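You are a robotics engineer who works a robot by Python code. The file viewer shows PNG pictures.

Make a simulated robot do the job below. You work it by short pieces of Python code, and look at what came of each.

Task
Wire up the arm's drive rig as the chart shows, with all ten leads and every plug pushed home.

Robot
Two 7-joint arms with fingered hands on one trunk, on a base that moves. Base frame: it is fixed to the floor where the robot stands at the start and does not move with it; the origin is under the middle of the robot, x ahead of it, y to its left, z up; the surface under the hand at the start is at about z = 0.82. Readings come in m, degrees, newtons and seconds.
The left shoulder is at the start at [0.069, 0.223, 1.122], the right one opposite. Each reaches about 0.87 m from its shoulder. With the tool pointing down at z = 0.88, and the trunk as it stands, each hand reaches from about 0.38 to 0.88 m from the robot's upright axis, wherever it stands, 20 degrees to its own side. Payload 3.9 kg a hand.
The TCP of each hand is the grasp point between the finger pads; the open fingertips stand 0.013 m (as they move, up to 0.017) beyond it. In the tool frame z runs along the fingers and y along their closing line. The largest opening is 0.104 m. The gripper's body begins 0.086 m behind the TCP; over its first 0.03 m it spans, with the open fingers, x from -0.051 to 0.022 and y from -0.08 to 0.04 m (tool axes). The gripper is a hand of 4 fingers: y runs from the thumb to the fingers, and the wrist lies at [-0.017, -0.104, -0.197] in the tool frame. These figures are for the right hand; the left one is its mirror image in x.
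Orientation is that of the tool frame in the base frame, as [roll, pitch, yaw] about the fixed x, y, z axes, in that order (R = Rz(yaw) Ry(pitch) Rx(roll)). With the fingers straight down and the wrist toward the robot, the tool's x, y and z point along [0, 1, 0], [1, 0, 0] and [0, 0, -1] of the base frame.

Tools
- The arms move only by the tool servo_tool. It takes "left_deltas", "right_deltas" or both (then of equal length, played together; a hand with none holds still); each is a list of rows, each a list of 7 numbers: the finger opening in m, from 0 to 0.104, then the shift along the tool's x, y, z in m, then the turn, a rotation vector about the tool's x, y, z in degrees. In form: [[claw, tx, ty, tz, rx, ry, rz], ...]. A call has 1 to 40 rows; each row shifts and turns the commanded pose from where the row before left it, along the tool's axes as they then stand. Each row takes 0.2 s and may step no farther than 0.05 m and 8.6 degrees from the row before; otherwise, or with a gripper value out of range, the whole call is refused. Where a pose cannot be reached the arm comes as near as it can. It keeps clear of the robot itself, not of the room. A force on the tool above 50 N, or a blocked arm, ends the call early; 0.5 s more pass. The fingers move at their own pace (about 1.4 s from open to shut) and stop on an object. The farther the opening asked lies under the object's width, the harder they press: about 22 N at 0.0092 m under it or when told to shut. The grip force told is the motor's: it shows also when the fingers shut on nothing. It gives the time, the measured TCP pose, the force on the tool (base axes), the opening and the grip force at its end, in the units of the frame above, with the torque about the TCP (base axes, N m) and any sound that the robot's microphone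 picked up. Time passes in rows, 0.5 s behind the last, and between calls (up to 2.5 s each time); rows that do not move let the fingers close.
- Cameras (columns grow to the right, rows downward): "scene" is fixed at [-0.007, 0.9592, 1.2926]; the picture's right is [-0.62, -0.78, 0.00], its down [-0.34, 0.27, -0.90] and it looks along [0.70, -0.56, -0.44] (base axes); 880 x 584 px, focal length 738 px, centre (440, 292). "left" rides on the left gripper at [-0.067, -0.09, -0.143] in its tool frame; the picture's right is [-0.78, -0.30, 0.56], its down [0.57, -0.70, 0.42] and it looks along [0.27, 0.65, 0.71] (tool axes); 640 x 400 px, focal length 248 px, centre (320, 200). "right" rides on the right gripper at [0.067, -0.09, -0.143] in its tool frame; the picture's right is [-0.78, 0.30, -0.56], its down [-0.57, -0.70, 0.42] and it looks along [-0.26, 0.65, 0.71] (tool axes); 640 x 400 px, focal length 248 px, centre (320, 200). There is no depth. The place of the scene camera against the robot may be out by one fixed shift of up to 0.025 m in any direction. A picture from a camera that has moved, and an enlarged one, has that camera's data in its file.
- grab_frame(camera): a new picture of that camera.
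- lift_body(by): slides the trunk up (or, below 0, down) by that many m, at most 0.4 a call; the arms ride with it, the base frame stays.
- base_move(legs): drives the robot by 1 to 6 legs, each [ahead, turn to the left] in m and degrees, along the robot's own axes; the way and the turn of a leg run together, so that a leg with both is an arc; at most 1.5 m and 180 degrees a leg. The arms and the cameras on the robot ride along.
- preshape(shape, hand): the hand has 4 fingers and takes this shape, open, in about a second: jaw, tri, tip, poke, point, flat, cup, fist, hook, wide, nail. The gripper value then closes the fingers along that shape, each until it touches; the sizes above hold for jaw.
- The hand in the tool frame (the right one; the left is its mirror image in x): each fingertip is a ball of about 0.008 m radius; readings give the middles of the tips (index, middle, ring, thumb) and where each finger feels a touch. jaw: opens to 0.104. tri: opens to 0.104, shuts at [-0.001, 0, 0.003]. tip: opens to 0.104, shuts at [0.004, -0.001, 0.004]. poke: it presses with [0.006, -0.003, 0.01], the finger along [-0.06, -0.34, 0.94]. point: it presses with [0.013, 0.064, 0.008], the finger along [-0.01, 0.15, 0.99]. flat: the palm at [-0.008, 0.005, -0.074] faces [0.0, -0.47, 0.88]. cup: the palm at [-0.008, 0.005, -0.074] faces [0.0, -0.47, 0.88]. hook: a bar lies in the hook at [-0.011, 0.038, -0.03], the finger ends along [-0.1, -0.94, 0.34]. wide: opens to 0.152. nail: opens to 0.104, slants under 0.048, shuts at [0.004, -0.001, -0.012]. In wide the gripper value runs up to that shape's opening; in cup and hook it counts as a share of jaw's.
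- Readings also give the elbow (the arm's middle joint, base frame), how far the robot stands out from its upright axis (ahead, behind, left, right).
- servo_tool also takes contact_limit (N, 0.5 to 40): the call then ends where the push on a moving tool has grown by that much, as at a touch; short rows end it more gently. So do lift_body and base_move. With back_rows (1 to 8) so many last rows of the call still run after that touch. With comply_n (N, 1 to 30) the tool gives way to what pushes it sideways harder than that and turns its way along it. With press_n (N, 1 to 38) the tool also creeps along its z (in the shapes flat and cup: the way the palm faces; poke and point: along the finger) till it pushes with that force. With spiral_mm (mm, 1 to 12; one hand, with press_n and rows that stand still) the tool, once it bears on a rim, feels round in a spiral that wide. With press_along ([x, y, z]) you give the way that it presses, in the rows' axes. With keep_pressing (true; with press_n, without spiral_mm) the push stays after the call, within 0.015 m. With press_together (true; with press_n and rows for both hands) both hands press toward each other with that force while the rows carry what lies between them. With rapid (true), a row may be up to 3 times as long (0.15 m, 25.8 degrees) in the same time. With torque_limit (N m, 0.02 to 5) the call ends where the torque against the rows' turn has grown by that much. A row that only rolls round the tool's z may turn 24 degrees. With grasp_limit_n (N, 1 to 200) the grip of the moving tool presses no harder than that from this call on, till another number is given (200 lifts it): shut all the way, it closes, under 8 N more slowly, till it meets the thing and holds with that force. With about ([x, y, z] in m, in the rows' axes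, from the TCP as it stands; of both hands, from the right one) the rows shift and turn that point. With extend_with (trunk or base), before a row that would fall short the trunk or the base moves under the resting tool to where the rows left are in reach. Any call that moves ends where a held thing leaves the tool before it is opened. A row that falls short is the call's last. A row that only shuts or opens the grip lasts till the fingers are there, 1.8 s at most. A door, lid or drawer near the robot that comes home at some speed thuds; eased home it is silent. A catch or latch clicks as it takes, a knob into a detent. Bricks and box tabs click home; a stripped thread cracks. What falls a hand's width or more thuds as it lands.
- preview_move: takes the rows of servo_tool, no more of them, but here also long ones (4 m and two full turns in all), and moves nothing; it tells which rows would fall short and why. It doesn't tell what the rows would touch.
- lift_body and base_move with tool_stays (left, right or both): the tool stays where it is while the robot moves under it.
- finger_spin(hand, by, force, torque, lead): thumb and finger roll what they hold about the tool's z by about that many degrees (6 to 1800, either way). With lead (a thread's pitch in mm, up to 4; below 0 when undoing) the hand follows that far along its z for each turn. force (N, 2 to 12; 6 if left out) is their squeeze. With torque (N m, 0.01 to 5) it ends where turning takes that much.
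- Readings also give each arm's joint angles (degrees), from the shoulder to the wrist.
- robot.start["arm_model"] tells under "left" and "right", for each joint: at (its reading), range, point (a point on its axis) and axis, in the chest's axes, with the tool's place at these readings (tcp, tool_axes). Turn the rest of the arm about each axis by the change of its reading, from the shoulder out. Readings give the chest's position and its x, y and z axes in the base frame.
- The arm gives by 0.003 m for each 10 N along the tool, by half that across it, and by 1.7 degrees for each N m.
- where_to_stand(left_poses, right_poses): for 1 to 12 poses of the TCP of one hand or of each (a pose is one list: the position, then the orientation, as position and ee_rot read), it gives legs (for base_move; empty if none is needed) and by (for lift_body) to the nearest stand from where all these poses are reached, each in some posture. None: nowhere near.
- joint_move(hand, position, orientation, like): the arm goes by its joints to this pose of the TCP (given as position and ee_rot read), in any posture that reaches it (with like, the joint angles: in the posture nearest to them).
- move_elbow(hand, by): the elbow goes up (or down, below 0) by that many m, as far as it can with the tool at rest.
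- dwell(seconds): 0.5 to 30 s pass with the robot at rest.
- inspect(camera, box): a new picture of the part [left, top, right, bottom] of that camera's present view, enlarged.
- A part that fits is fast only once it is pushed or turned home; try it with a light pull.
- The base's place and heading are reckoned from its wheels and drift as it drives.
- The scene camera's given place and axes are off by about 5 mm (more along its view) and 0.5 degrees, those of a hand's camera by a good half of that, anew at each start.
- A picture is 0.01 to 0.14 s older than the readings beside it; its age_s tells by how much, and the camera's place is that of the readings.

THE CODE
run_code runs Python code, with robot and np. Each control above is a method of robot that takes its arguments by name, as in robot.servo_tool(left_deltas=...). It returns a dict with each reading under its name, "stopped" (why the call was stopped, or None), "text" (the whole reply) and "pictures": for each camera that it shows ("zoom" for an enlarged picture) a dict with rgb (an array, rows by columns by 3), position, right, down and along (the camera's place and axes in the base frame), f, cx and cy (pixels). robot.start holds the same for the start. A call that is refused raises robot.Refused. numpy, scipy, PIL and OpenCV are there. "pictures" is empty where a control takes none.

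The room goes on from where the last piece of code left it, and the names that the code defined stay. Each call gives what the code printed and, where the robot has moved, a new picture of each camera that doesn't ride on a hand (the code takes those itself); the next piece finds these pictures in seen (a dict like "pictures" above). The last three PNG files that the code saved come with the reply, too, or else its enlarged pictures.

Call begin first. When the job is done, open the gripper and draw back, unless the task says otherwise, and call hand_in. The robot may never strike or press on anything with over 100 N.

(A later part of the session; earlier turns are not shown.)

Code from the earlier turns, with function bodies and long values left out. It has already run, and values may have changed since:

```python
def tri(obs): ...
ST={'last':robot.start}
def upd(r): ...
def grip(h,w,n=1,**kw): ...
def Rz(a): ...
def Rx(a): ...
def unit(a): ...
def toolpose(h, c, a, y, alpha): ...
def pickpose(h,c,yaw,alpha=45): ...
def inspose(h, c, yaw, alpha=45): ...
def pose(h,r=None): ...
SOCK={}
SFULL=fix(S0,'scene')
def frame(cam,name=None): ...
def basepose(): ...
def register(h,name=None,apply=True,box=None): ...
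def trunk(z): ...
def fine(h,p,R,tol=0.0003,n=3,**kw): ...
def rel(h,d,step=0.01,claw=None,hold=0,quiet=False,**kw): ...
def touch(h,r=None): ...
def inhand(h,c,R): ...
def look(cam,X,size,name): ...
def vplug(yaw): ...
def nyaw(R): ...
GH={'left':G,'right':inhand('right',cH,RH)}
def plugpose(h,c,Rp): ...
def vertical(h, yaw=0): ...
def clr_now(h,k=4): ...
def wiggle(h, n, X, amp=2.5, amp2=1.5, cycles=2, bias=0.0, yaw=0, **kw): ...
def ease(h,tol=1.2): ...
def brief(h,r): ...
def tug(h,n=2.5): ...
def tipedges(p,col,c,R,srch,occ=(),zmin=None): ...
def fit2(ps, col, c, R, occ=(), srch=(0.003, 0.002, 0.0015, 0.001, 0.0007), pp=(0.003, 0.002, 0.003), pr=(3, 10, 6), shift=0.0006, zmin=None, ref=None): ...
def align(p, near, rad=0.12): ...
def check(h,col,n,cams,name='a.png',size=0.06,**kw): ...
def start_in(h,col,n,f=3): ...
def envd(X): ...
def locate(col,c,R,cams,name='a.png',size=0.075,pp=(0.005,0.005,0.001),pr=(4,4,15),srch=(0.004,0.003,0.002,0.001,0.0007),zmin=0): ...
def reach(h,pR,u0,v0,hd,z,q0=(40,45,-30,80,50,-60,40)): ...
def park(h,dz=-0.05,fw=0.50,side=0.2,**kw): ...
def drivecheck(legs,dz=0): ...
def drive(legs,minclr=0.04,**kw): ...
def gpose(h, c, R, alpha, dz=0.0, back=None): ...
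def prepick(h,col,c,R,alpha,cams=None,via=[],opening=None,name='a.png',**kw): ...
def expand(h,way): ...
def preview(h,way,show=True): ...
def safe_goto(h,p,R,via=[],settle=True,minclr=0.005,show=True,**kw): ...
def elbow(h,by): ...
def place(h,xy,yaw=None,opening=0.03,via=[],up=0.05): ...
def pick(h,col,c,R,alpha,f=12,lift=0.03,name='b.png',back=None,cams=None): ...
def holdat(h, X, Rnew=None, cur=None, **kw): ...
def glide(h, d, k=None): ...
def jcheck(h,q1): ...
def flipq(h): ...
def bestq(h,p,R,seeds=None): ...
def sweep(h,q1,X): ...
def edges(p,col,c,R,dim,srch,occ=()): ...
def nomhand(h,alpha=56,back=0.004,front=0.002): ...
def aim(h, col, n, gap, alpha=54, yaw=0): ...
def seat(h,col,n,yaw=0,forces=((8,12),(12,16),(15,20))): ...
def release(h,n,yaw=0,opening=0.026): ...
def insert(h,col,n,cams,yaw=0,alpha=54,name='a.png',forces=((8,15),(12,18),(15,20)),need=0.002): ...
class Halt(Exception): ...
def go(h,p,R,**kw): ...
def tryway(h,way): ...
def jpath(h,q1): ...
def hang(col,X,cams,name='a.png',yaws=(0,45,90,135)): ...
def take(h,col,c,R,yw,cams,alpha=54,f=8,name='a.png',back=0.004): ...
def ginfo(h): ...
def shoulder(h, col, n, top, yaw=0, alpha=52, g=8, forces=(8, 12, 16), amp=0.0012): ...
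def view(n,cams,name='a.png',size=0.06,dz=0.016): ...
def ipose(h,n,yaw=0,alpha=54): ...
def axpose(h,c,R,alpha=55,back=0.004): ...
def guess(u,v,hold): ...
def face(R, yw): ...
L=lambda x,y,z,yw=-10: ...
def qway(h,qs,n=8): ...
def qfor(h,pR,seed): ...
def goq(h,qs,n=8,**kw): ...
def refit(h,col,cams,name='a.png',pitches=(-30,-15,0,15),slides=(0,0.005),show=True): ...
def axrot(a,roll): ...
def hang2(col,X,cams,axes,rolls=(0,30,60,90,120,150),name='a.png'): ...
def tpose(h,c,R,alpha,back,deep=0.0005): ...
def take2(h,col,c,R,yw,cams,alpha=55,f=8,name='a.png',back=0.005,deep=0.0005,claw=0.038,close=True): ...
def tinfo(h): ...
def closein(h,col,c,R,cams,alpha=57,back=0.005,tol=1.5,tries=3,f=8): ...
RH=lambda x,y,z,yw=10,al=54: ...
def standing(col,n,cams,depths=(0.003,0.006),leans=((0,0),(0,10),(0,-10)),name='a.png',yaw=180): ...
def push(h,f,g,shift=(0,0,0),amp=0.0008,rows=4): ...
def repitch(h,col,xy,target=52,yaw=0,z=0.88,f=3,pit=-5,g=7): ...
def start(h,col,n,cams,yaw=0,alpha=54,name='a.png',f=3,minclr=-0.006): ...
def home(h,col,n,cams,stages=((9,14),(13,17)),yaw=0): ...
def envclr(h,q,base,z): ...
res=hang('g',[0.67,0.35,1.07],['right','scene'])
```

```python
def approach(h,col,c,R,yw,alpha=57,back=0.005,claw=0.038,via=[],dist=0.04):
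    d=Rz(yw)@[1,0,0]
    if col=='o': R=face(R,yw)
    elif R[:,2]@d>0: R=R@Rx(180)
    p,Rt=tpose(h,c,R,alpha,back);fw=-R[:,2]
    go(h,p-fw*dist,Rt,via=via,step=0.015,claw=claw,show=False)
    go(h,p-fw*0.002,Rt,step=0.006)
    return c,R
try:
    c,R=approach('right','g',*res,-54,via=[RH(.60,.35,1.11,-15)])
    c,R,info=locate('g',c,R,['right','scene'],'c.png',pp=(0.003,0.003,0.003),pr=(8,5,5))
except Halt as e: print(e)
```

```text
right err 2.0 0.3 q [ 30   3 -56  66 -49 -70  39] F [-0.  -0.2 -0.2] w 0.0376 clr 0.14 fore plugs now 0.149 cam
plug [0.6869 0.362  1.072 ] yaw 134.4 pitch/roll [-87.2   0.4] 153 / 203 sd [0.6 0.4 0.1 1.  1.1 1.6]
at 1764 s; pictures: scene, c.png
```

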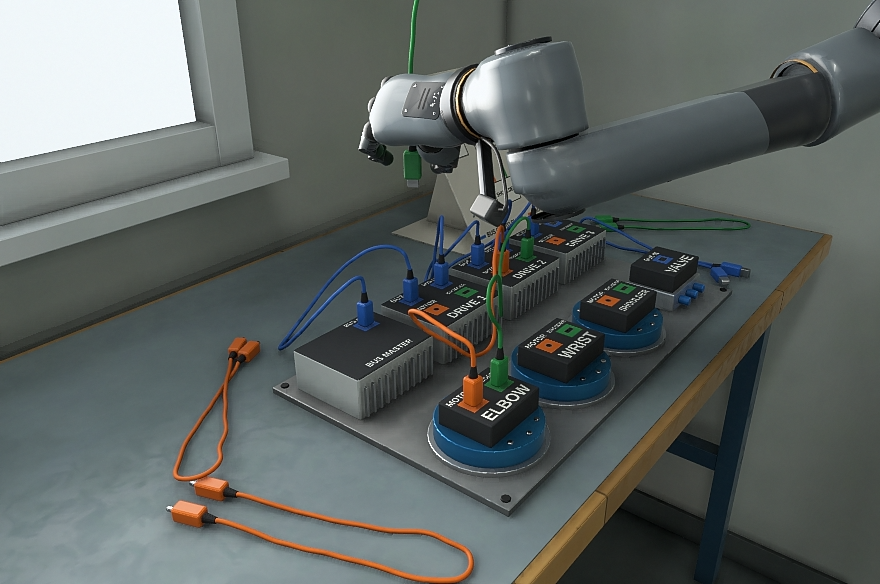

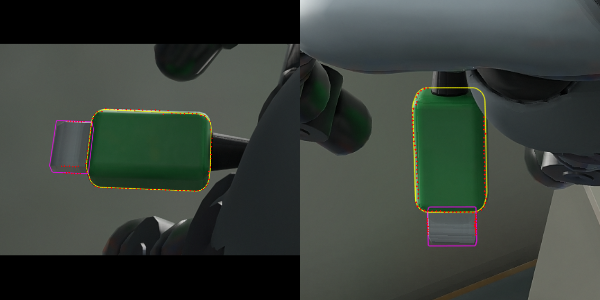

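```python
out=closein('right','g',c,R,['right','scene'],alpha=56)
```

```text
plug [0.6881 0.3617 1.0724] yaw 137.7 pitch/roll [-86.4   0.5] 162 / 207 sd [0.6 0.4 0.1 0.9 1.  1.3]
off [-1.7  0.5 -1.4]
right p [0.689  0.3627 1.0818] F [ 0.  -0.2 -0.2] w 0.012 g 8.0 i--t stop  {}
tip [0.6921 0.3553 1.0708] axis [ 0.021 -0.13  -0.991] nyaw 129.4 114 / 135 sd [0.9 0.6 0.2 1.4 1.5 1.5] shift [-0.6 -1.1] align []
right alpha 46.4 side tilt -3.2 normal vs closing -2.8 pinch in plug [-6.9 -1.7  6.8]
contacts in plug [array([ -6.5, -10.3,   5.9]), array([-7.2,  7.6,  6.8])]
at 1770 s; pictures: scene, b.png, a.png
```

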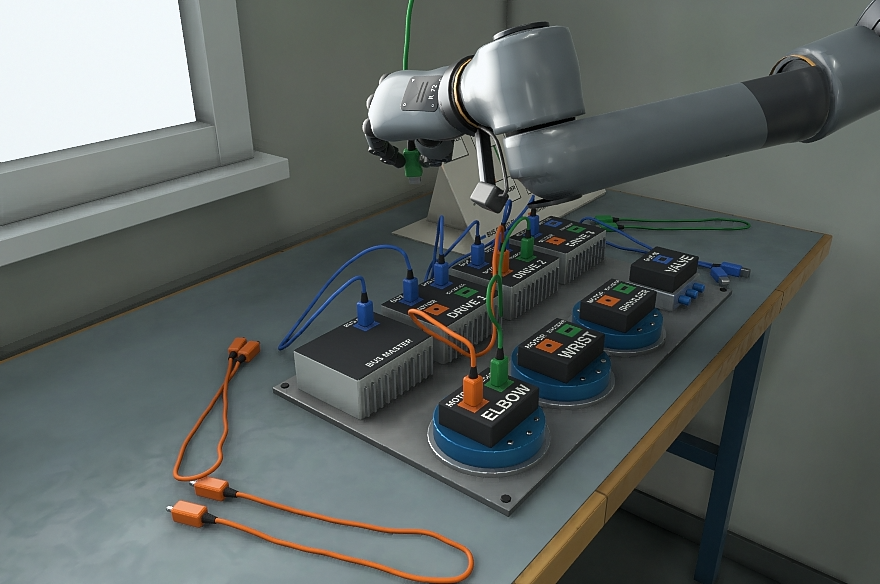

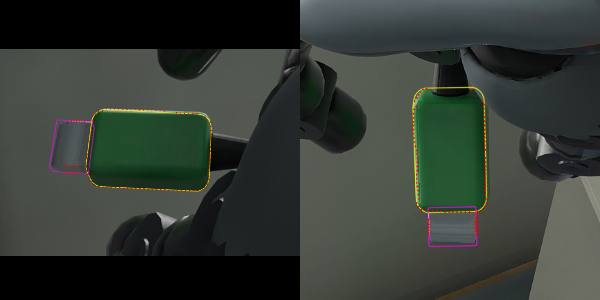

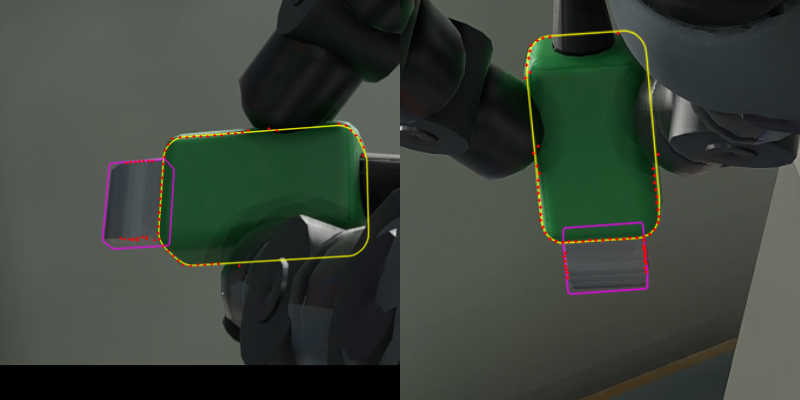

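```python
try:
    q=qfor('right',RH(.68,.355,1.085,8),(20,36,-49,103,25,-18,-41));print(q.round())
    go('right',*RH(.68,.355,1.09,8),step=0.012)
except Halt as e: print(e)
c,R=refit('right','g',['right','scene'],'a.png',pitches=(-12,0,12),slides=(0,));tinfo('right')
```

```text
[ 21.  32. -48.  98.  24. -17. -41.]
right err 2.6 0.5 q [ 32  42 -62  91 -23  -6  19] F [ 0.3 -0.5 -0. ] w 0.012 clr 0.154 fore plugs now 0.199 thumb
[108, 108, 102]
right alpha 46.5 side tilt -4.3 normal vs closing 0.6 pinch in plug [-4.9  0.5  6.7]
contacts in plug [array([-4.4, -8.1,  5.6]), array([-5.1, 10.3,  5.8])]
at 1776 s; pictures: scene, a.png
```

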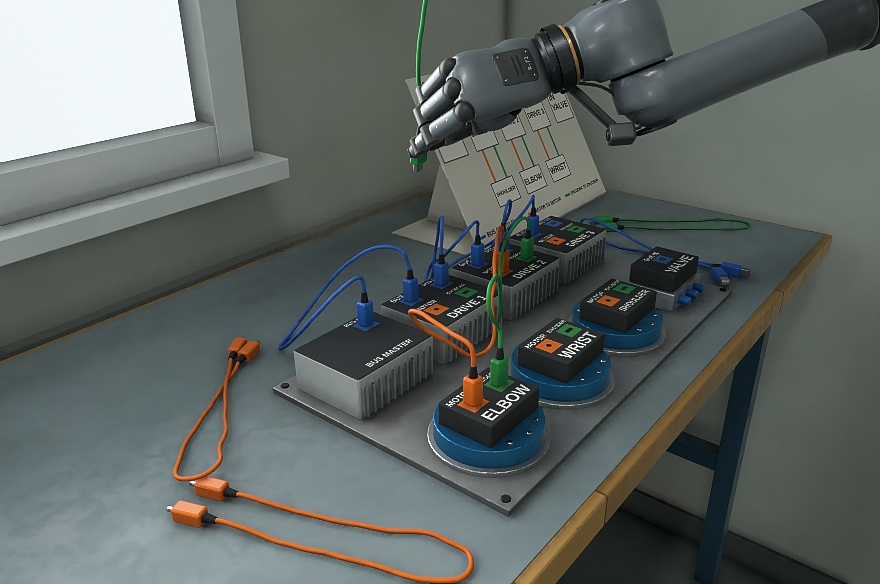

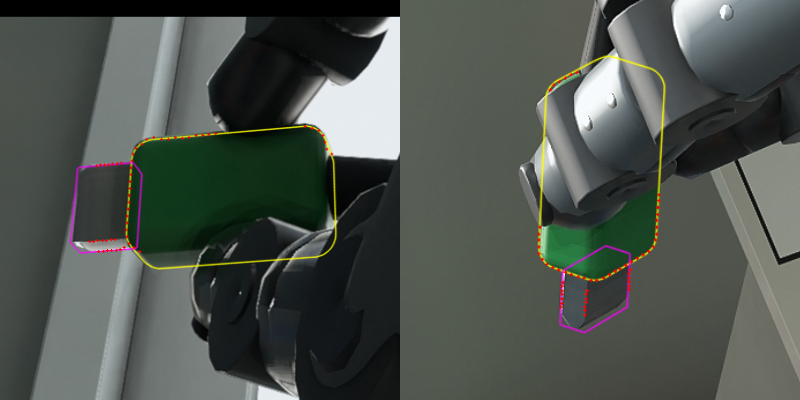

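```python
try:
    go('right',*plugpose('right',[0.687,0.362,1.072],vertical('right',8)),step=0.006)
    grip('right',0.038,3,quiet=True);rel('right',[-0.012,0,0],step=0.004,quiet=True)
    upd(robot.dwell(seconds=8.0))
    c,R,info=locate('g',[0.687,0.362,1.072],vplug(188),['right','scene'],'c.png',pp=(0.004,0.004,0.004),pr=(15,10,10),srch=(0.006,0.004,0.003,0.002,0.001,0.0007))
    print(R[:,0],nyaw(R))
except Halt as e: print(e)
```

```text
right err 2.0 0.3 q [ 37  43 -68  87 -15  -3  24] F [ 0.1  0.2 -0.4] w 0.012 clr 0.187 thumb plugs now 0.186 thumb
plug [0.6883 0.3609 1.0702] yaw 2.0 pitch/roll [-89.2  -0.2] 126 / 130 sd [0.5 0.3 0.2 0.5 0.5 1.4]
[ 0.0134  0.0005 -0.9999] 168.9404809547104
at 1788 s; pictures: scene, c.png
```

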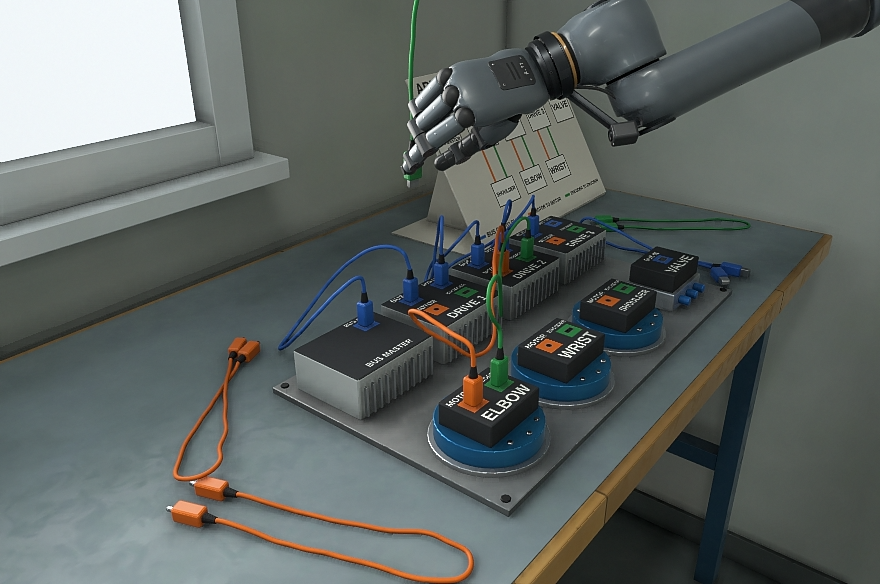

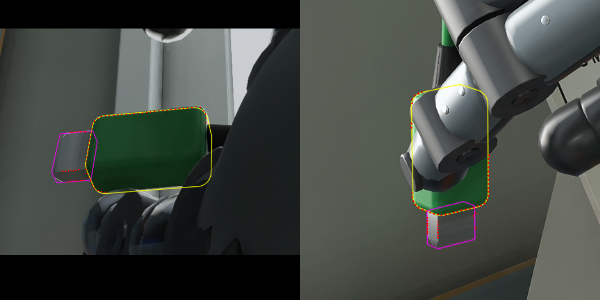

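```python
def closein(h,col,c,R,cams,alpha=57,back=0.005,tol=1.2,tries=4,f=8,deep=0.0015,claw=None):
    if claw: 
        go(h,*tpose(h,c,R,alpha,back,deep-0.004),step=0.005,show=False);grip(h,claw,2,quiet=True)
    for k in range(tries):
        p,Rt=tpose(h,c,R,alpha,back,deep);fine(h,p,Rt,tol=0.0005,n=1);upd(robot.dwell(seconds=0.6))
        c,R,info=locate(col,c,R,cams,'b.png',pp=(0.003,0.003,0.003),pr=(6,5,5),srch=(0.003,0.002,0.001,0.0007))
        e=R.T@(tpose(h,c,R,alpha,back,deep)[0]-pose(h)[0])*1000;print('off',e.round(1))
        if abs(e[2])<tol and abs(e[0])<3.5 and abs(e[1])<4:
            r=grip(h,0.0,3,grasp_limit_n=f)
            GH[h]=inhand(h,c-R[:,1]*e[1]/1000,R);check(h,col,None,cams,'a.png',zmin=0,pp=(0.003,0.003,0.003),pr=(8,8,8));ginfo(h);tinfo(h);return True
    return c,R
out=closein('right','g',c,R,['right','scene'],alpha=58,claw=0.028)
```

```text
plug [0.6892 0.3617 1.0708] yaw -23.3 pitch/roll [-88.3   0.3] 178 / 190 sd [0.5 0.1 0.1 0.2 0.4 1.3]
off [ 0.2 -0.4  1. ]
right p [0.6906 0.3611 1.0813] F [-0.2 -0.  -0.1] w 0.0153 g 8.3 i--t stop  {}
tip [0.6889 0.3634 1.072 ] axis [ 0.009 -0.089 -0.996] nyaw 171.0 128 / 145 sd [0.5 0.1 0.1 0.4 0.6 1.8] shift [ 0.3 -0.4] align []
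right alpha 57.4 side tilt -4.9 normal vs closing -1.9 pinch in plug [-4.   2.4 -2.8]
contacts in plug [array([-5.6, -8.9, -3.7]), array([-4. ,  9.8, -3. ])]
at 1795 s; pictures: scene, b.png, a.png
```

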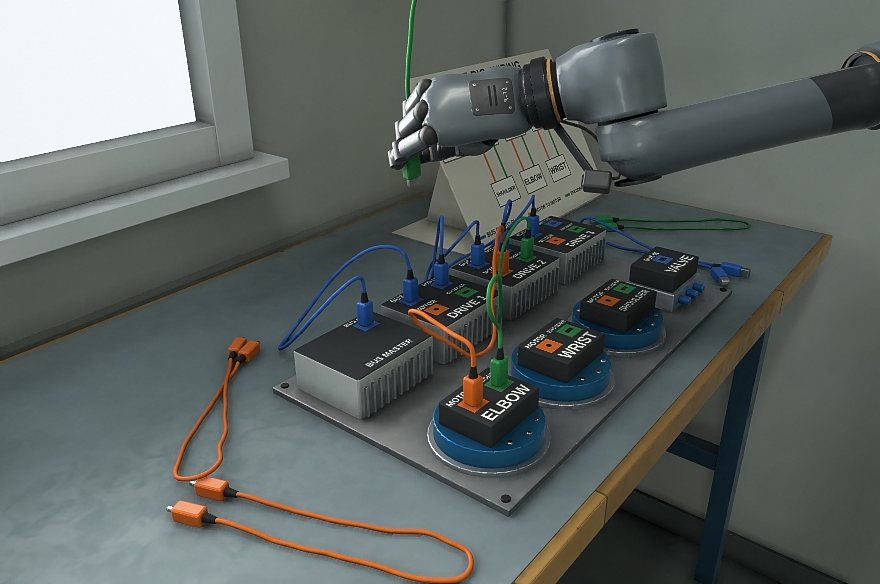

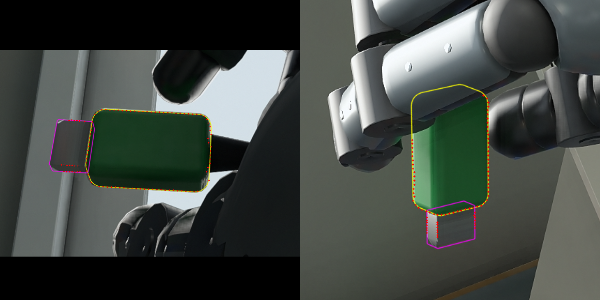

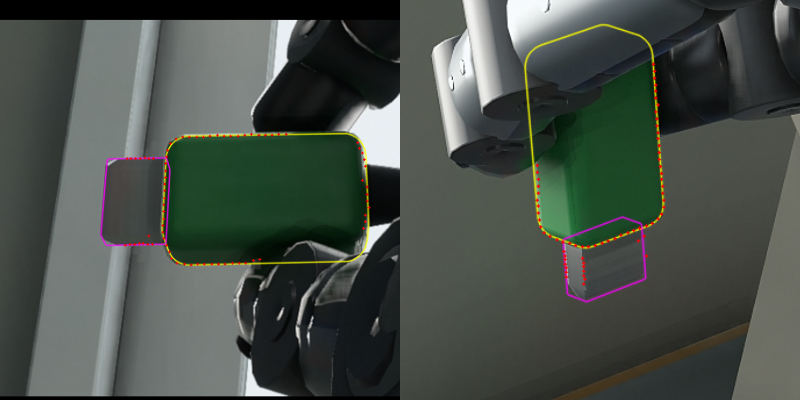

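```python
def holdpose(h,c,yaw,alpha=55):
    s=1 if h=='right' else -1
    return toolpose(h,c,Rz(yaw+s*alpha)@[1,0,0],np.array([0,0,1.]),alpha)
try:
    grip('right',0,1,grasp_limit_n=10,quiet=True)
    go('left',*L(.67,.47,1.50,-15),step=0.02)
    go('right',*RH(.67,.29,1.15,5),step=0.015)
    go('left',*L(.66,.55,1.20,-15),step=0.02)
    q=qfor('right',holdpose('right',[0.70,0.36,1.58],10),(70,30,-20,90,0,20,20));print(q.round())
    q1=qfor('right',RH(.67,.28,1.38,5),(45,45,-40,120,20,-20,0));print(q1.round())
    way=qway('right',[q1,q]);print(np.array([w[0] for w in way]).round(2)[1::2],np.linalg.norm(np.array([w[0] for w in way])-pose('left')[0],axis=1).max());tryway('right',way)
except Halt as e: print(e)
```

```text
left err 1.4 0.2 q [ 98  88 -88 105 -29  24  80] F [ 0.3  0.1 -0.1] w 0.0135 clr 0.353 thumb other palm now 0.401 fore
right err 1.3 0.0 q [ 32  57 -61 105 -15  -9  20] F [-0.1 -0.2 -0.1] w 0.0122 clr 0.194 fore motors now 0.258 thumb
left err 0.7 0.2 q [ 30  79 -56 107  -4  16  17] F [-0.2  0.1 -0.1] w 0.0135 clr 0.188 mcp other mcp now 0.257 wrist
[ 39.   6. -25. 100. -73. -40.  92.]
[ 55.  77. -53. 127.  46. -26.  -9.]
[[0.69 0.28 1.23]
 [0.7  0.27 1.29]
 [0.69 0.27 1.34]
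 [0.67 0.28 1.39]
 [0.69 0.34 1.45]
 [0.7  0.37 1.51]
 [0.7  0.37 1.56]
 [0.7  0.36 1.58]] 0.42350554871179363
every row is in reach (np.float64(0.182), 'fore', 'other palm') [ 39.   7. -26. 100. -72. -40.  92.]
at 1806 s; pictures: scene
```

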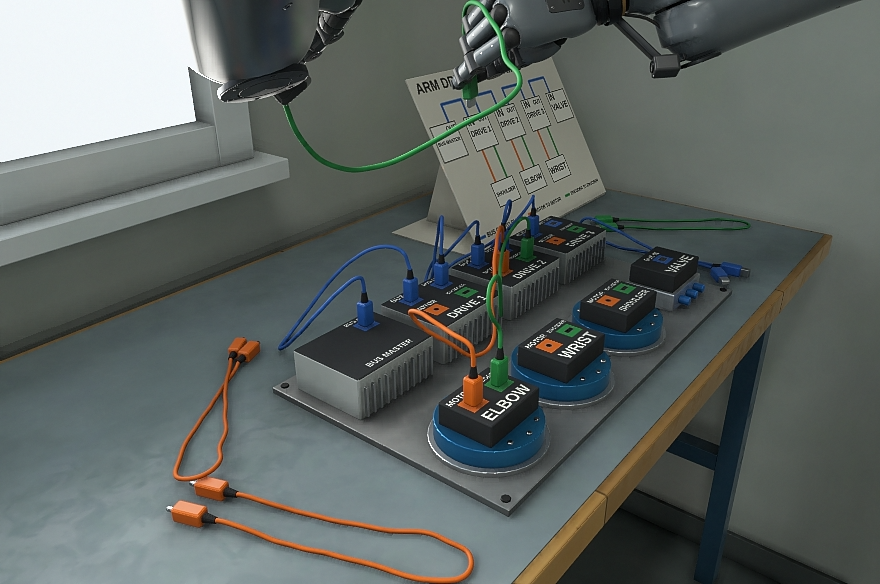

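```python
try:
    go('left',*L(.72,.55,1.19,-15),step=0.02)
    go('right',*RH(.64,.26,1.27,40),step=0.015)
    frame('right','a.png')
    way=[holdpose('right',[0.66,0.30,1.42],35),holdpose('right',[0.69,0.37,1.57],20)]
    if tryway('right',way): go('right',*way[1],via=way[:1],step=0.012)
except Halt as e: print(e)
frame('right','b.png');frame('left','c.png')
```

```text
left err 1.9 0.3 q [ 42  70 -64  92  -5  20  19] F [ 0.1  0.4 -0. ] w 0.0135 clr 0.188 mcp other mcp now 0.234 wrist
right err 0.8 0.4 q [ 56  77 -73  99 -11  41  27] F [ 0.1 -0.  -0.2] w 0.0122 clr 0.21 mcp other mcp now 0.298 elbow
every row is in reach (np.float64(0.211), 'fore', 'other palm') [ 28. -22. -12. 103. -64. -10.  62.]
right err 1.1 0.4 q [ 51  39 -33 122 143  55 -86] F [ 0.3  0.6 -1.7] w 0.0123 clr 0.211 fore other palm now 0.388 elbow
at 1821 s; pictures: scene, a.png, b.png, c.png
```

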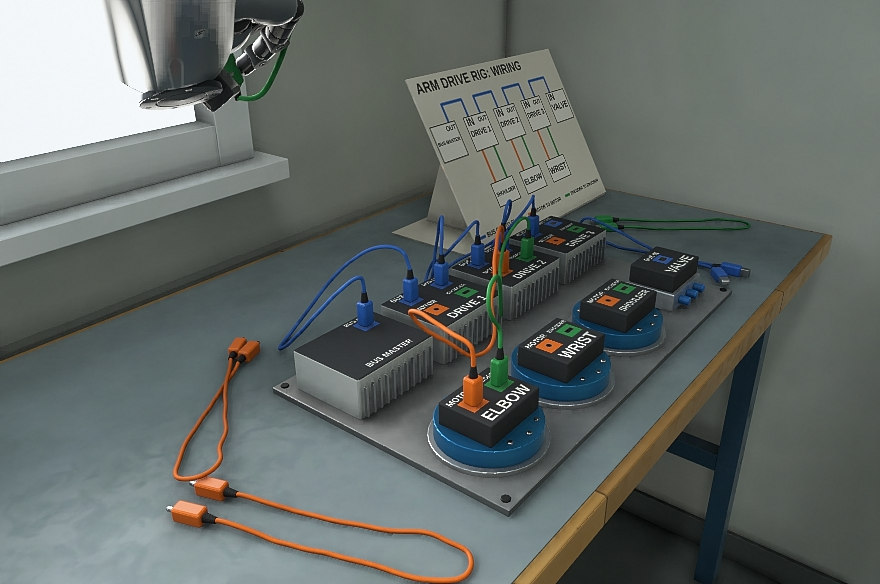

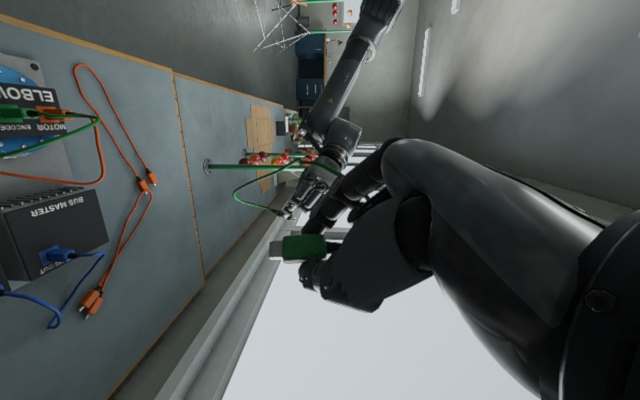

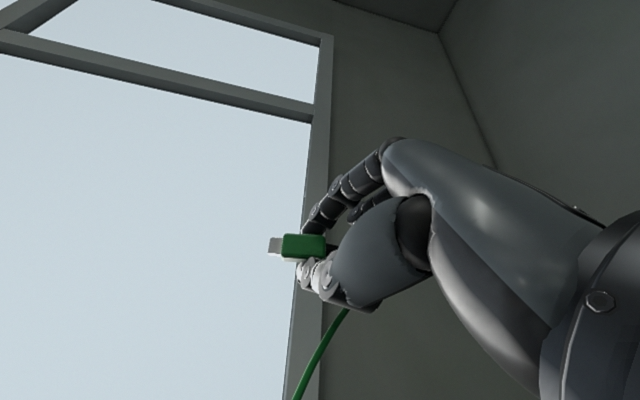

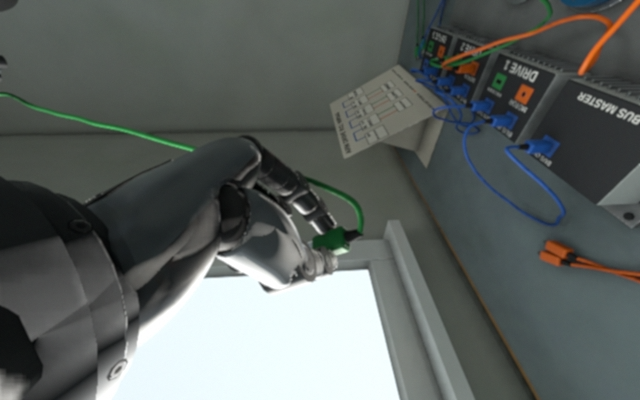

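```python
try:
    go('left',*L(.69,.40,1.15,-20),step=0.015)
    go('left',*pickpose('left',[0.68,0.37,1.11],-40,75),step=0.012)
    grip('left',0.045,3,quiet=True)
    p0,R0=pose('left')
    go('left',*L(.60,.39,1.16,-15),via=[(p0+[-0.04,0.04,0.02],R0)],step=0.012)
    upd(robot.dwell(seconds=12.0))
except Halt as e: print(e)
frame('left','c.png');print(touch('right'))
```

```text
left err 1.3 0.4 q [ 44  54 -70  93 -12   7  19] F [-0.1 -0.6  1.4] w 0.0119 clr 0.198 palm other wrist now 0.239 cam
left err 2.0 0.4 q [  43    4  -48   75   -1 -104  122] F [ 0.2 -0.2  0.3] w 0.0118 clr 0.057 wrist other wrist now 0.24 thumb
left err 2.1 0.2 q [ 35  61 -68 114 -26  -9  30] F [ 0.  -0.1  0. ] w 0.045 clr 0.035 wrist other wrist now 0.247 thumb
[[0.0065, 0.0099, 0.0041], None, None, [-0.0003, -0.0069, 0.003]]
at 1853 s; pictures: scene, c.png
```

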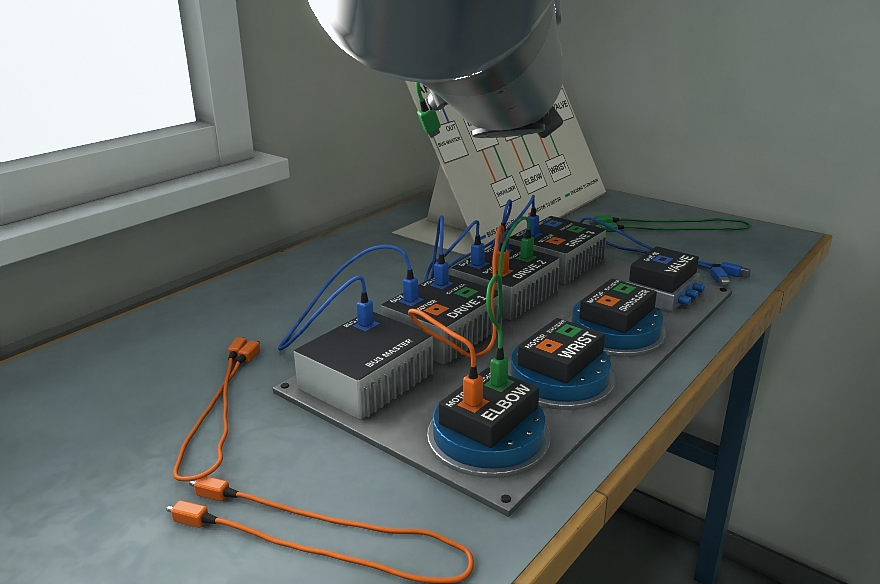

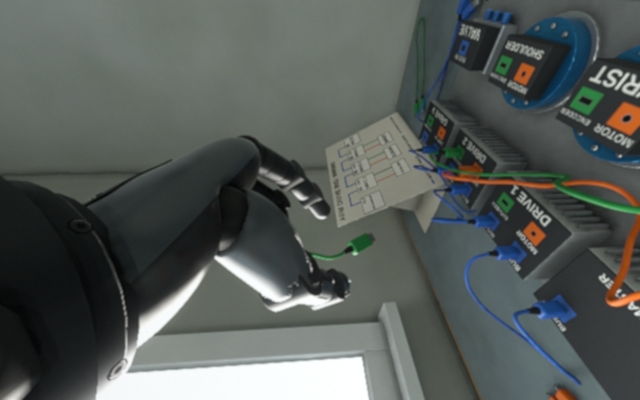

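```python
register('left')
pl=frame('left');X,e=tri([(pl,361,243),(SFULL,428,120)]);print(X,e)
T,e=tri([(pl,375,237),(SFULL,433,137)]);Bt,e2=tri([(pl,343,251),(SFULL,421,100)]);a=unit(T-Bt);print(a,e,e2)
res=hang2('g',X,['left','scene'],[a])
```

```text
register left 7 shift mm [-0.5 -1.   0.3] yaw 0.12 max res 0.31
[0.7127 0.3059 1.1046] [4.19628463965074e-05, 4.196284639657055e-05]
[ 0.0711 -0.4576 -0.8863] [0.00011776948984077545, 0.00011776948984079609] [0.0009477615205956091, 0.0009477615205954766]
tri [0.7043 0.3126 1.1059] [0.0007 0.0007]
[(160, 168, 174, 161), (160, 166, 172, 159), (160, 167, 175, 158), (95, 94, 132, 55), (70, 45, 82, 7), (26, 90, 105, 73)]
hang [0.7058 0.3125 1.1078] axis [ 0.11 -0.54 -0.84] wide [ 0.44  0.78 -0.45] normal [ 0.89 -0.32  0.32]
at 1853 s; pictures: a.png
```

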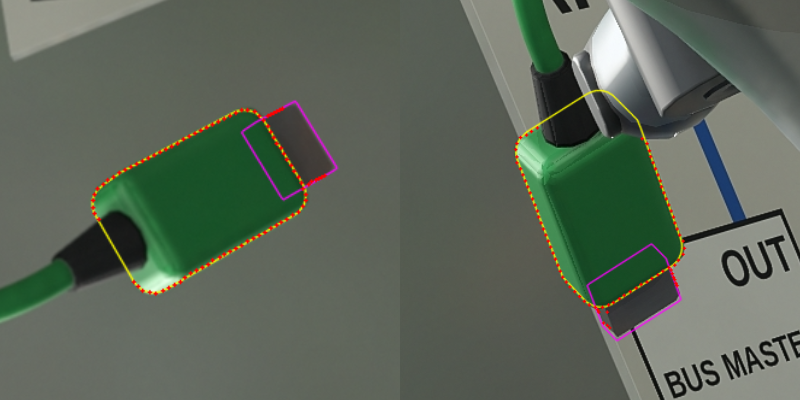

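```python
c,R=res;R2=R@Rx(180) if R[:,2]@(Rz(-20)@[1,0,0])>0 else R
p,Rt=tpose('left',c,R2,57,0.005)
tryway('left',[(p+R2[:,2]*0.04,Rt),(p,Rt)])
try:
    c,R=approach('left','g',c,R,-20,claw=0.036)
    clr_now('left')
    c,R,info=locate('g',c,R,['left','scene'],'c.png',pp=(0.003,0.003,0.003),pr=(8,5,5))
except Halt as e: print(e)
```

```text
every row is in reach (np.float64(0.06), 'fore', 'plugs') [ 24.   9. -33.  54. -24.  48.  -3.]
left err 2.2 0.3 q [ 24  11 -37  56 -18  47  -5] F [-0.   0.1 -0.2] w 0.0372 clr 0.067 fore plugs now 0.083 cam
[(np.float64(0.083), 'cam', 'plugs'), (np.float64(0.084), 'fore', 'plugs'), (np.float64(0.095), 'cam', 'plugs'), (np.float64(0.128), 'wrist', 'plugs')]
plug [0.7052 0.314  1.106 ] yaw -82.2 pitch/roll [-58.8  25.9] 107 / 111 sd [0.5 0.5 0.3 1.6 1.7 1.9]
at 1858 s; pictures: scene, c.png
```

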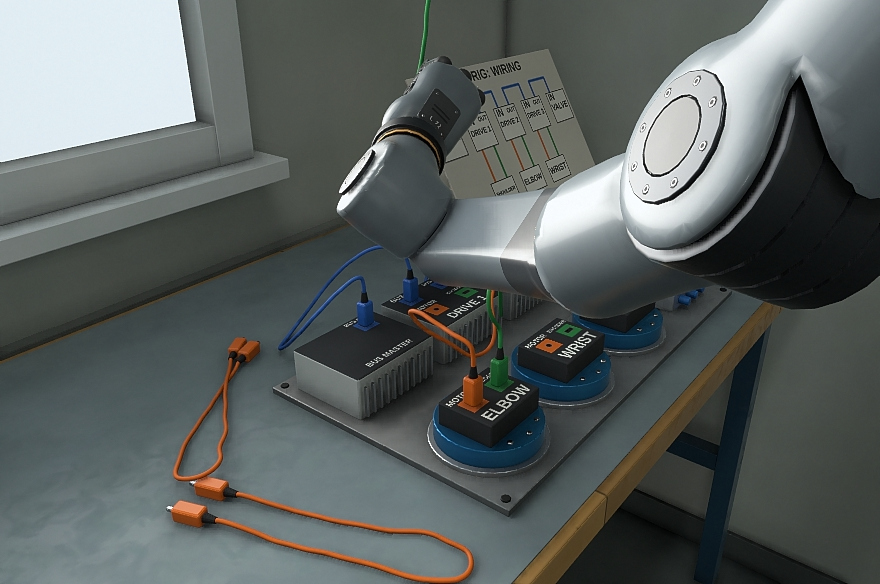

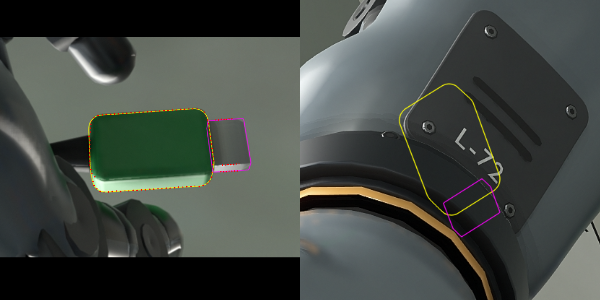

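```python
out=closein('left','g',c,R,['left'],alpha=57,claw=0.028,deep=0.001)
if out is True:
    try:
        p0,R0=pose('right');go('right',p0+[-0.02,-0.06,-0.07],R0,step=0.012)
        go('left',*L(.66,.30,1.12,5),step=0.012)
        c,R=refit('left','g',['left','scene'],'c.png',pitches=(-10,0,10),slides=(0,));tinfo('left')
    except Halt as e: print(e)
```

```text
plug [0.7041 0.313  1.1046] yaw -83.7 pitch/roll [-60.3  19.8] 58 / 77 sd [1.2 1.2 0.6 2.4 2.2 1.6]
off [ 2.   1.8 -0.3]
left p [0.7048 0.3201 1.1146] F [-0.   0.1 -0. ] w 0.016 g 8.2 i--t stop  {}
tip [0.7051 0.3134 1.105 ] axis [ 0.088 -0.464 -0.881] nyaw 139.2 10 / 14 sd [2.  1.9 1.1 5.6 5.7 3.9] shift [] align []
left alpha 57.3 side tilt -3.4 normal vs closing -20.0 pinch in plug [-6.6 -1.5 -0.1]
contacts in plug [array([-7.4,  6.9, -3.7]), array([-7. , -9.1,  3.5])]
right err 1.1 0.0 q [ 35  48 -31 130 133  52 -76] F [-0.1  0.3  0.4] w 0.0131 clr 0.224 wrist other palm now 0.364 elbow
left err 0.9 0.2 q [ 29  25 -61  95 -23 -34  12] F [ 0.2 -0.5 -0. ] w 0.0157 clr 0.103 fore plugs now 0.211 cam
[40, 112, 15]
left alpha 54.4 side tilt -1.6 normal vs closing -0.1 pinch in plug [-1.4 -0.8 -0.6]
contacts in plug [array([-2.3,  9. , -2.3]), array([-1.1, -8.7, -0.2])]
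at 1870 s; pictures: scene, b.png, a.png, c.png
```

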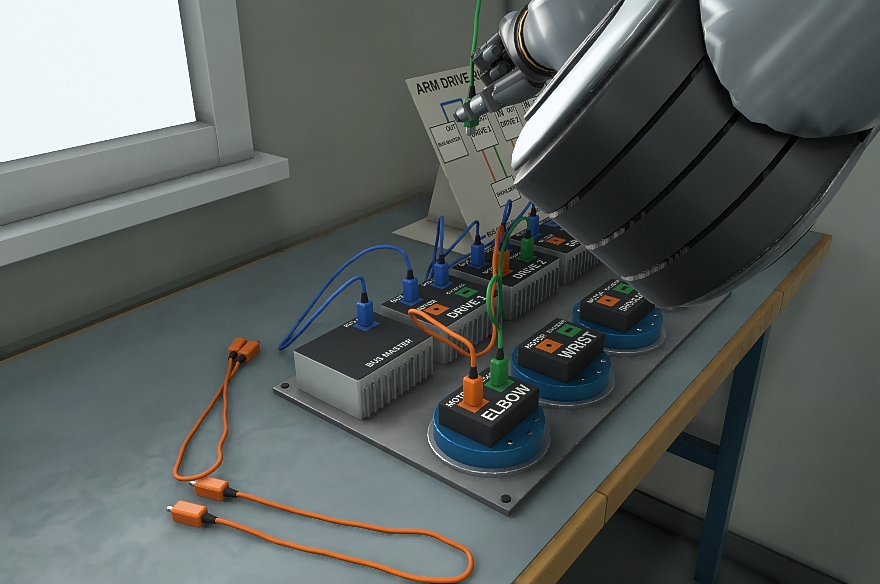

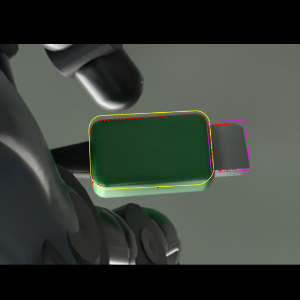

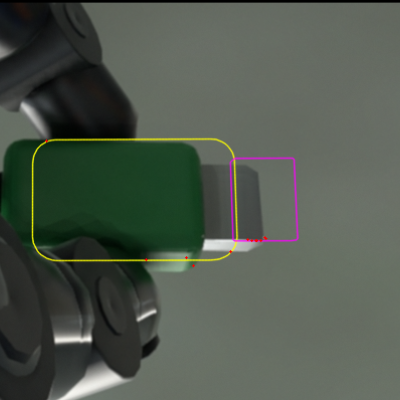

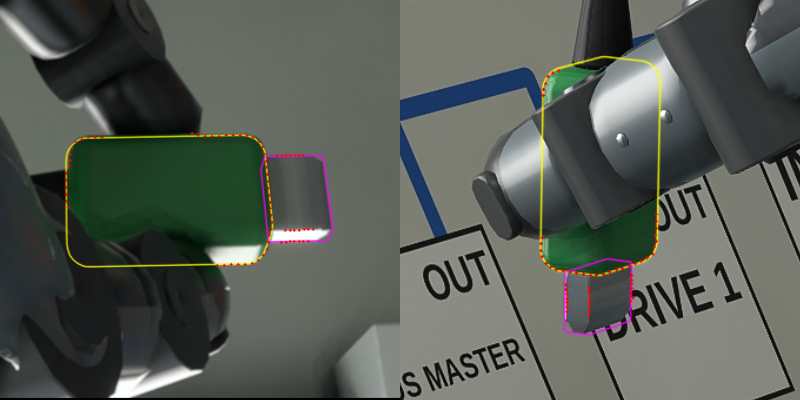

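```python
try:
    elbow('left',0.2)
    p0,R0=pose('right');go('right',np.array([0.66,0.17,1.43]),R0,step=0.012)
    trunk(1.35)
    elbow('left',0.06)
    p,Rt=aim('left','g','D1_enc',0.06,54)
    tryway('left',[(p,Rt)]);tryway('left',[(p,Rt),aim('left','g','D1_enc',-0.013,54)])
except Halt as e: print(e)
frame('left','c.png');print(pose('left')[0],pose('right')[0])
```

```text
elbow [0.4214 0.6732 1.4173] [  77   36 -112   94  -27  -46   76] None
right err 1.1 0.4 q [ 11  62 -20 131 114  44 -47] F [-0.1 -0.3  0.2] w 0.0122 clr 0.117 wrist other wrist now 0.301 elbow
chest [0.0561 0.3734 1.3475] None
elbow [0.4379 0.6229 1.3791] [  94   30 -130   96  -23  -50   94] None
every row is in reach (np.float64(0.062), 'fore', 'plugs') [  85.   19. -128.   72.  -34.  -40.  104.]
every row is in reach (np.float64(-0.0), 'fore', 'plugs') [  75.   11. -130.   55.  -42.  -38.  112.]
[0.6612 0.2987 1.0237] [0.6598 0.1707 1.3275]
at 1878 s; pictures: scene, c.png
```

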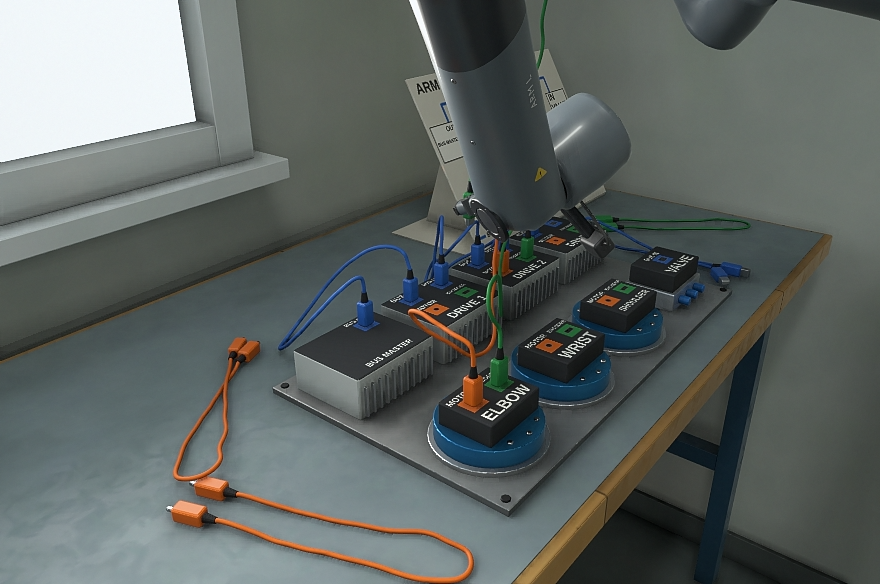

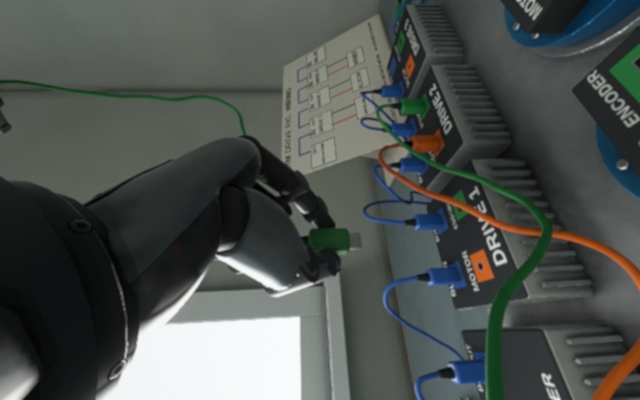

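```python
try:
    go('left',*L(.66,.48,1.14,-25),via=[L(.66,.34,1.10,-5)],step=0.015)
    q=qfor('right',RH(.66,.22,1.14,10),(25,55,-60,110,45,5,-40));print(q.round())
    way=qway('right',[q]);print(np.array([w[0] for w in way]).round(2)[1::2])
    goq('right',[q],step=0.012)
    register('right')
    c,R=refit('right','g',['right','scene'],'a.png',pitches=(-10,0,10),slides=(0,));tinfo('right')
    p,Rt=aim('right','g','D1_enc',0.06,54)
    tryway('right',[(p,Rt),aim('right','g','D1_enc',-0.013,54)])
except Halt as e: print(e)
frame('right','b.png');frame('left','c.png')
```

```text
left err 2.8 0.4 q [ 116   66 -139   98 -124  -35  173] F [ 0.3 -0.2 -0.1] w 0.0145 clr 0.133 palm other cam now 0.254 thumb
[ 32.  78. -48. 124.  57.  -9. -37.]
[[0.65 0.23 1.31]
 [0.65 0.27 1.26]
 [0.65 0.26 1.2 ]
 [0.66 0.22 1.15]]
right err 1.9 0.4 q [ 26  75 -40 124  66 -15 -48] F [-0.5 -0.1 -0.5] w 0.0107 clr 0.194 mcp other mcp now 0.237 thumb
too few []
[125, 123, 123]
right alpha 61.5 side tilt -4.1 normal vs closing -1.6 pinch in plug [-4.1  1.7 -0.5]
contacts in plug [array([ -5.4, -10.3,  -1. ]), array([-4.7,  8.1, -1.4])]
every row is in reach (np.float64(0.005), 'cam', 'motors') [ 15.  33. -43.  85.  33.  -2. -50.]
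at 1889 s; pictures: scene, a.png, b.png, c.png
```

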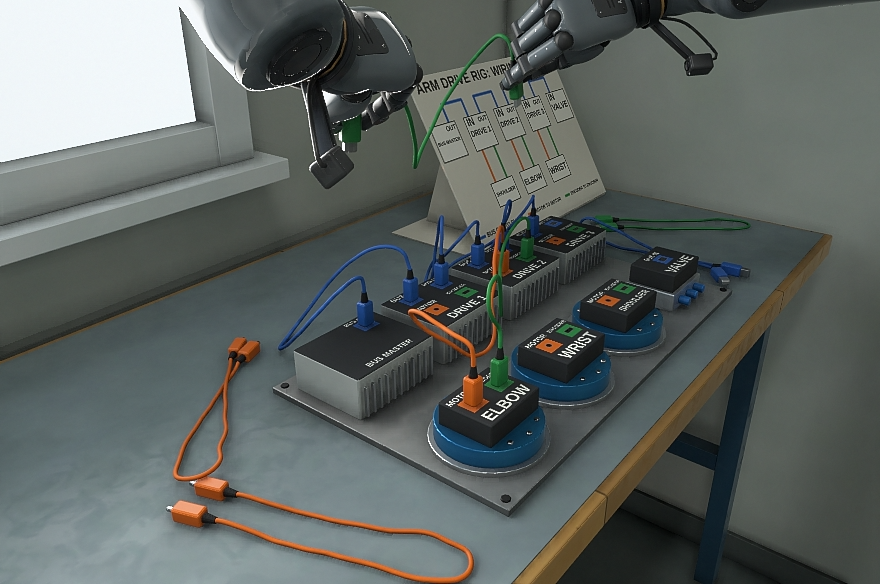

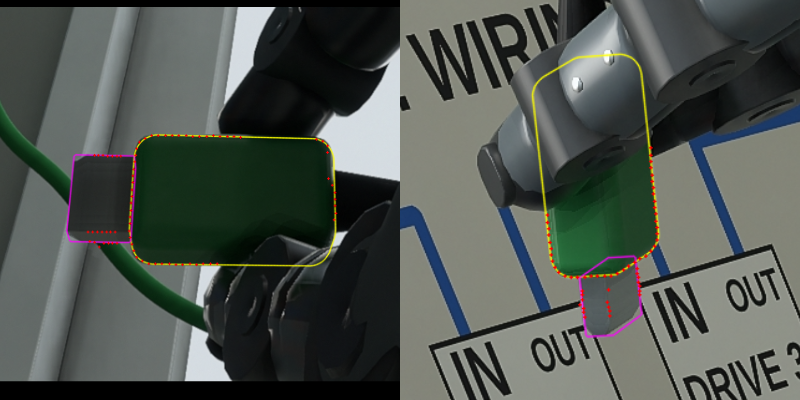

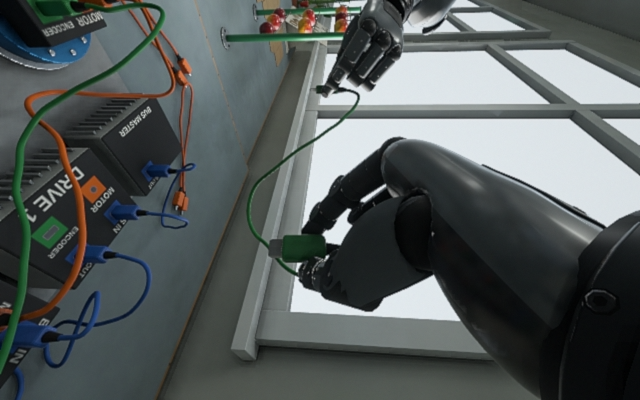

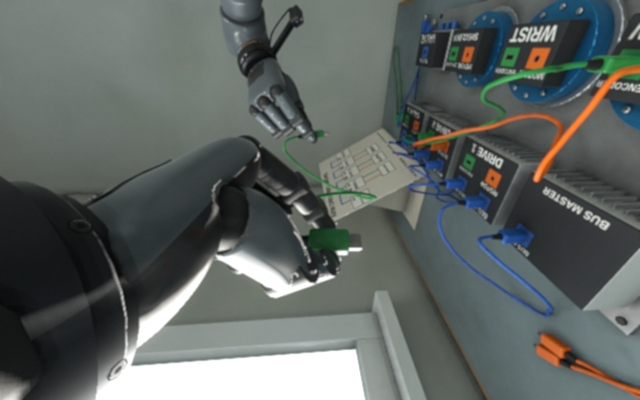

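```python
register('left')
pl=frame('left');pr=frame('right')
def curvefit(pa,ptsa,pb,ptsb):
    B=np.vstack([np.linspace(a,b,12) for a,b in zip(ptsb[:-1],ptsb[1:])]);out=[]
    for u in ptsa:
        r=[tri([(pa,*u),(pb,*w)]) for w in B];X,e=min(r,key=lambda t:t[1][0]);out.append(np.r_[X,e[0]])
    return np.array(out).round(3)
print(curvefit(pr,[(45,311),(70,283),(81,250),(77,195),(62,145),(35,112)],pl,np.array([(415,144),(450,134),(480,127),(510,118),(540,115),(558,124),(557,145),(540,180)],float)))
look('left',SOCK['D1_enc']+[0,0,0.03],130,'a.png');look('right',SOCK['D1_enc']+[0,0,0.03],200,'b.png')
```

```text
register left 8 shift mm [-0.9  0.5  0.4] yaw -0.01 max res 1.32
[[0.691 0.18  0.945 0.001]
 [0.684 0.199 0.954 0.001]
 [0.673 0.221 0.955 0.001]
 [0.65  0.259 0.941 0.   ]
 [0.661 0.346 0.844 0.   ]
 [0.62  0.344 0.851 0.   ]]
at 1889 s; pictures: a.png, b.png
```

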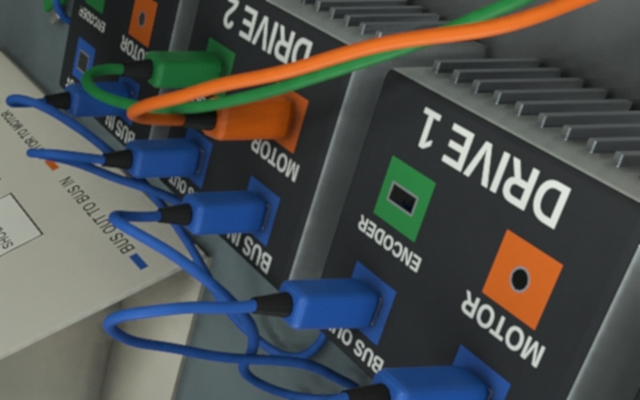

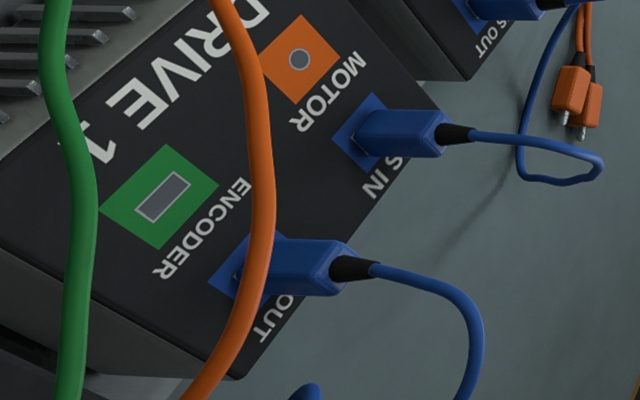

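```python
try:
    go('left',*L(.66,.46,1.16,-25),step=0.015)
    p,Rt=aim('right','g','D1_enc',0.03,53)
    go('right',p,Rt,via=[(p+[0.005,0,0.07],Rt)],step=0.007)
    check('right','g','D1_enc',['right','left','scene']);ginfo('right')
except Halt as e: print(e)
frame('right','b.png');frame('left','c.png');clr_now('right')
```

```text
left err 2.4 0.4 q [ 121   62 -142   99 -118  -36  172] F [-0.1  0.3 -0.2] w 0.0161 clr 0.188 mcp other mcp now 0.267 thumb
right err 1.3 0.3 q [ 14  35 -40  92  29  -9 -44] F [ 0.  -0.4  0.1] w 0.0106 clr 0.051 cam motors now 0.051 cam
tip [-1.4  0.1 29.7] axis [-0.132 -0.036 -0.991] nyaw 178.0 149 / 178 sd [0.4 0.2 0.1 0.5 0.5 0.9] shift [ 0.3 -0.1  0.1  0. ] align [None, array([-2.1,  0.1]), array([-0.1, -0.2])]
right alpha 60.8 side tilt -6.3 normal vs closing 0.0 pinch in plug [-3.3  2.8 -3. ]
[(np.float64(0.051), 'cam', 'motors'), (np.float64(0.053), 'cam', 'motors'), (np.float64(0.054), 'thumb', 'plugs'), (np.float64(0.086), 'palm', 'plugs')]
at 1898 s; pictures: scene, a.png, b.png, c.png
```

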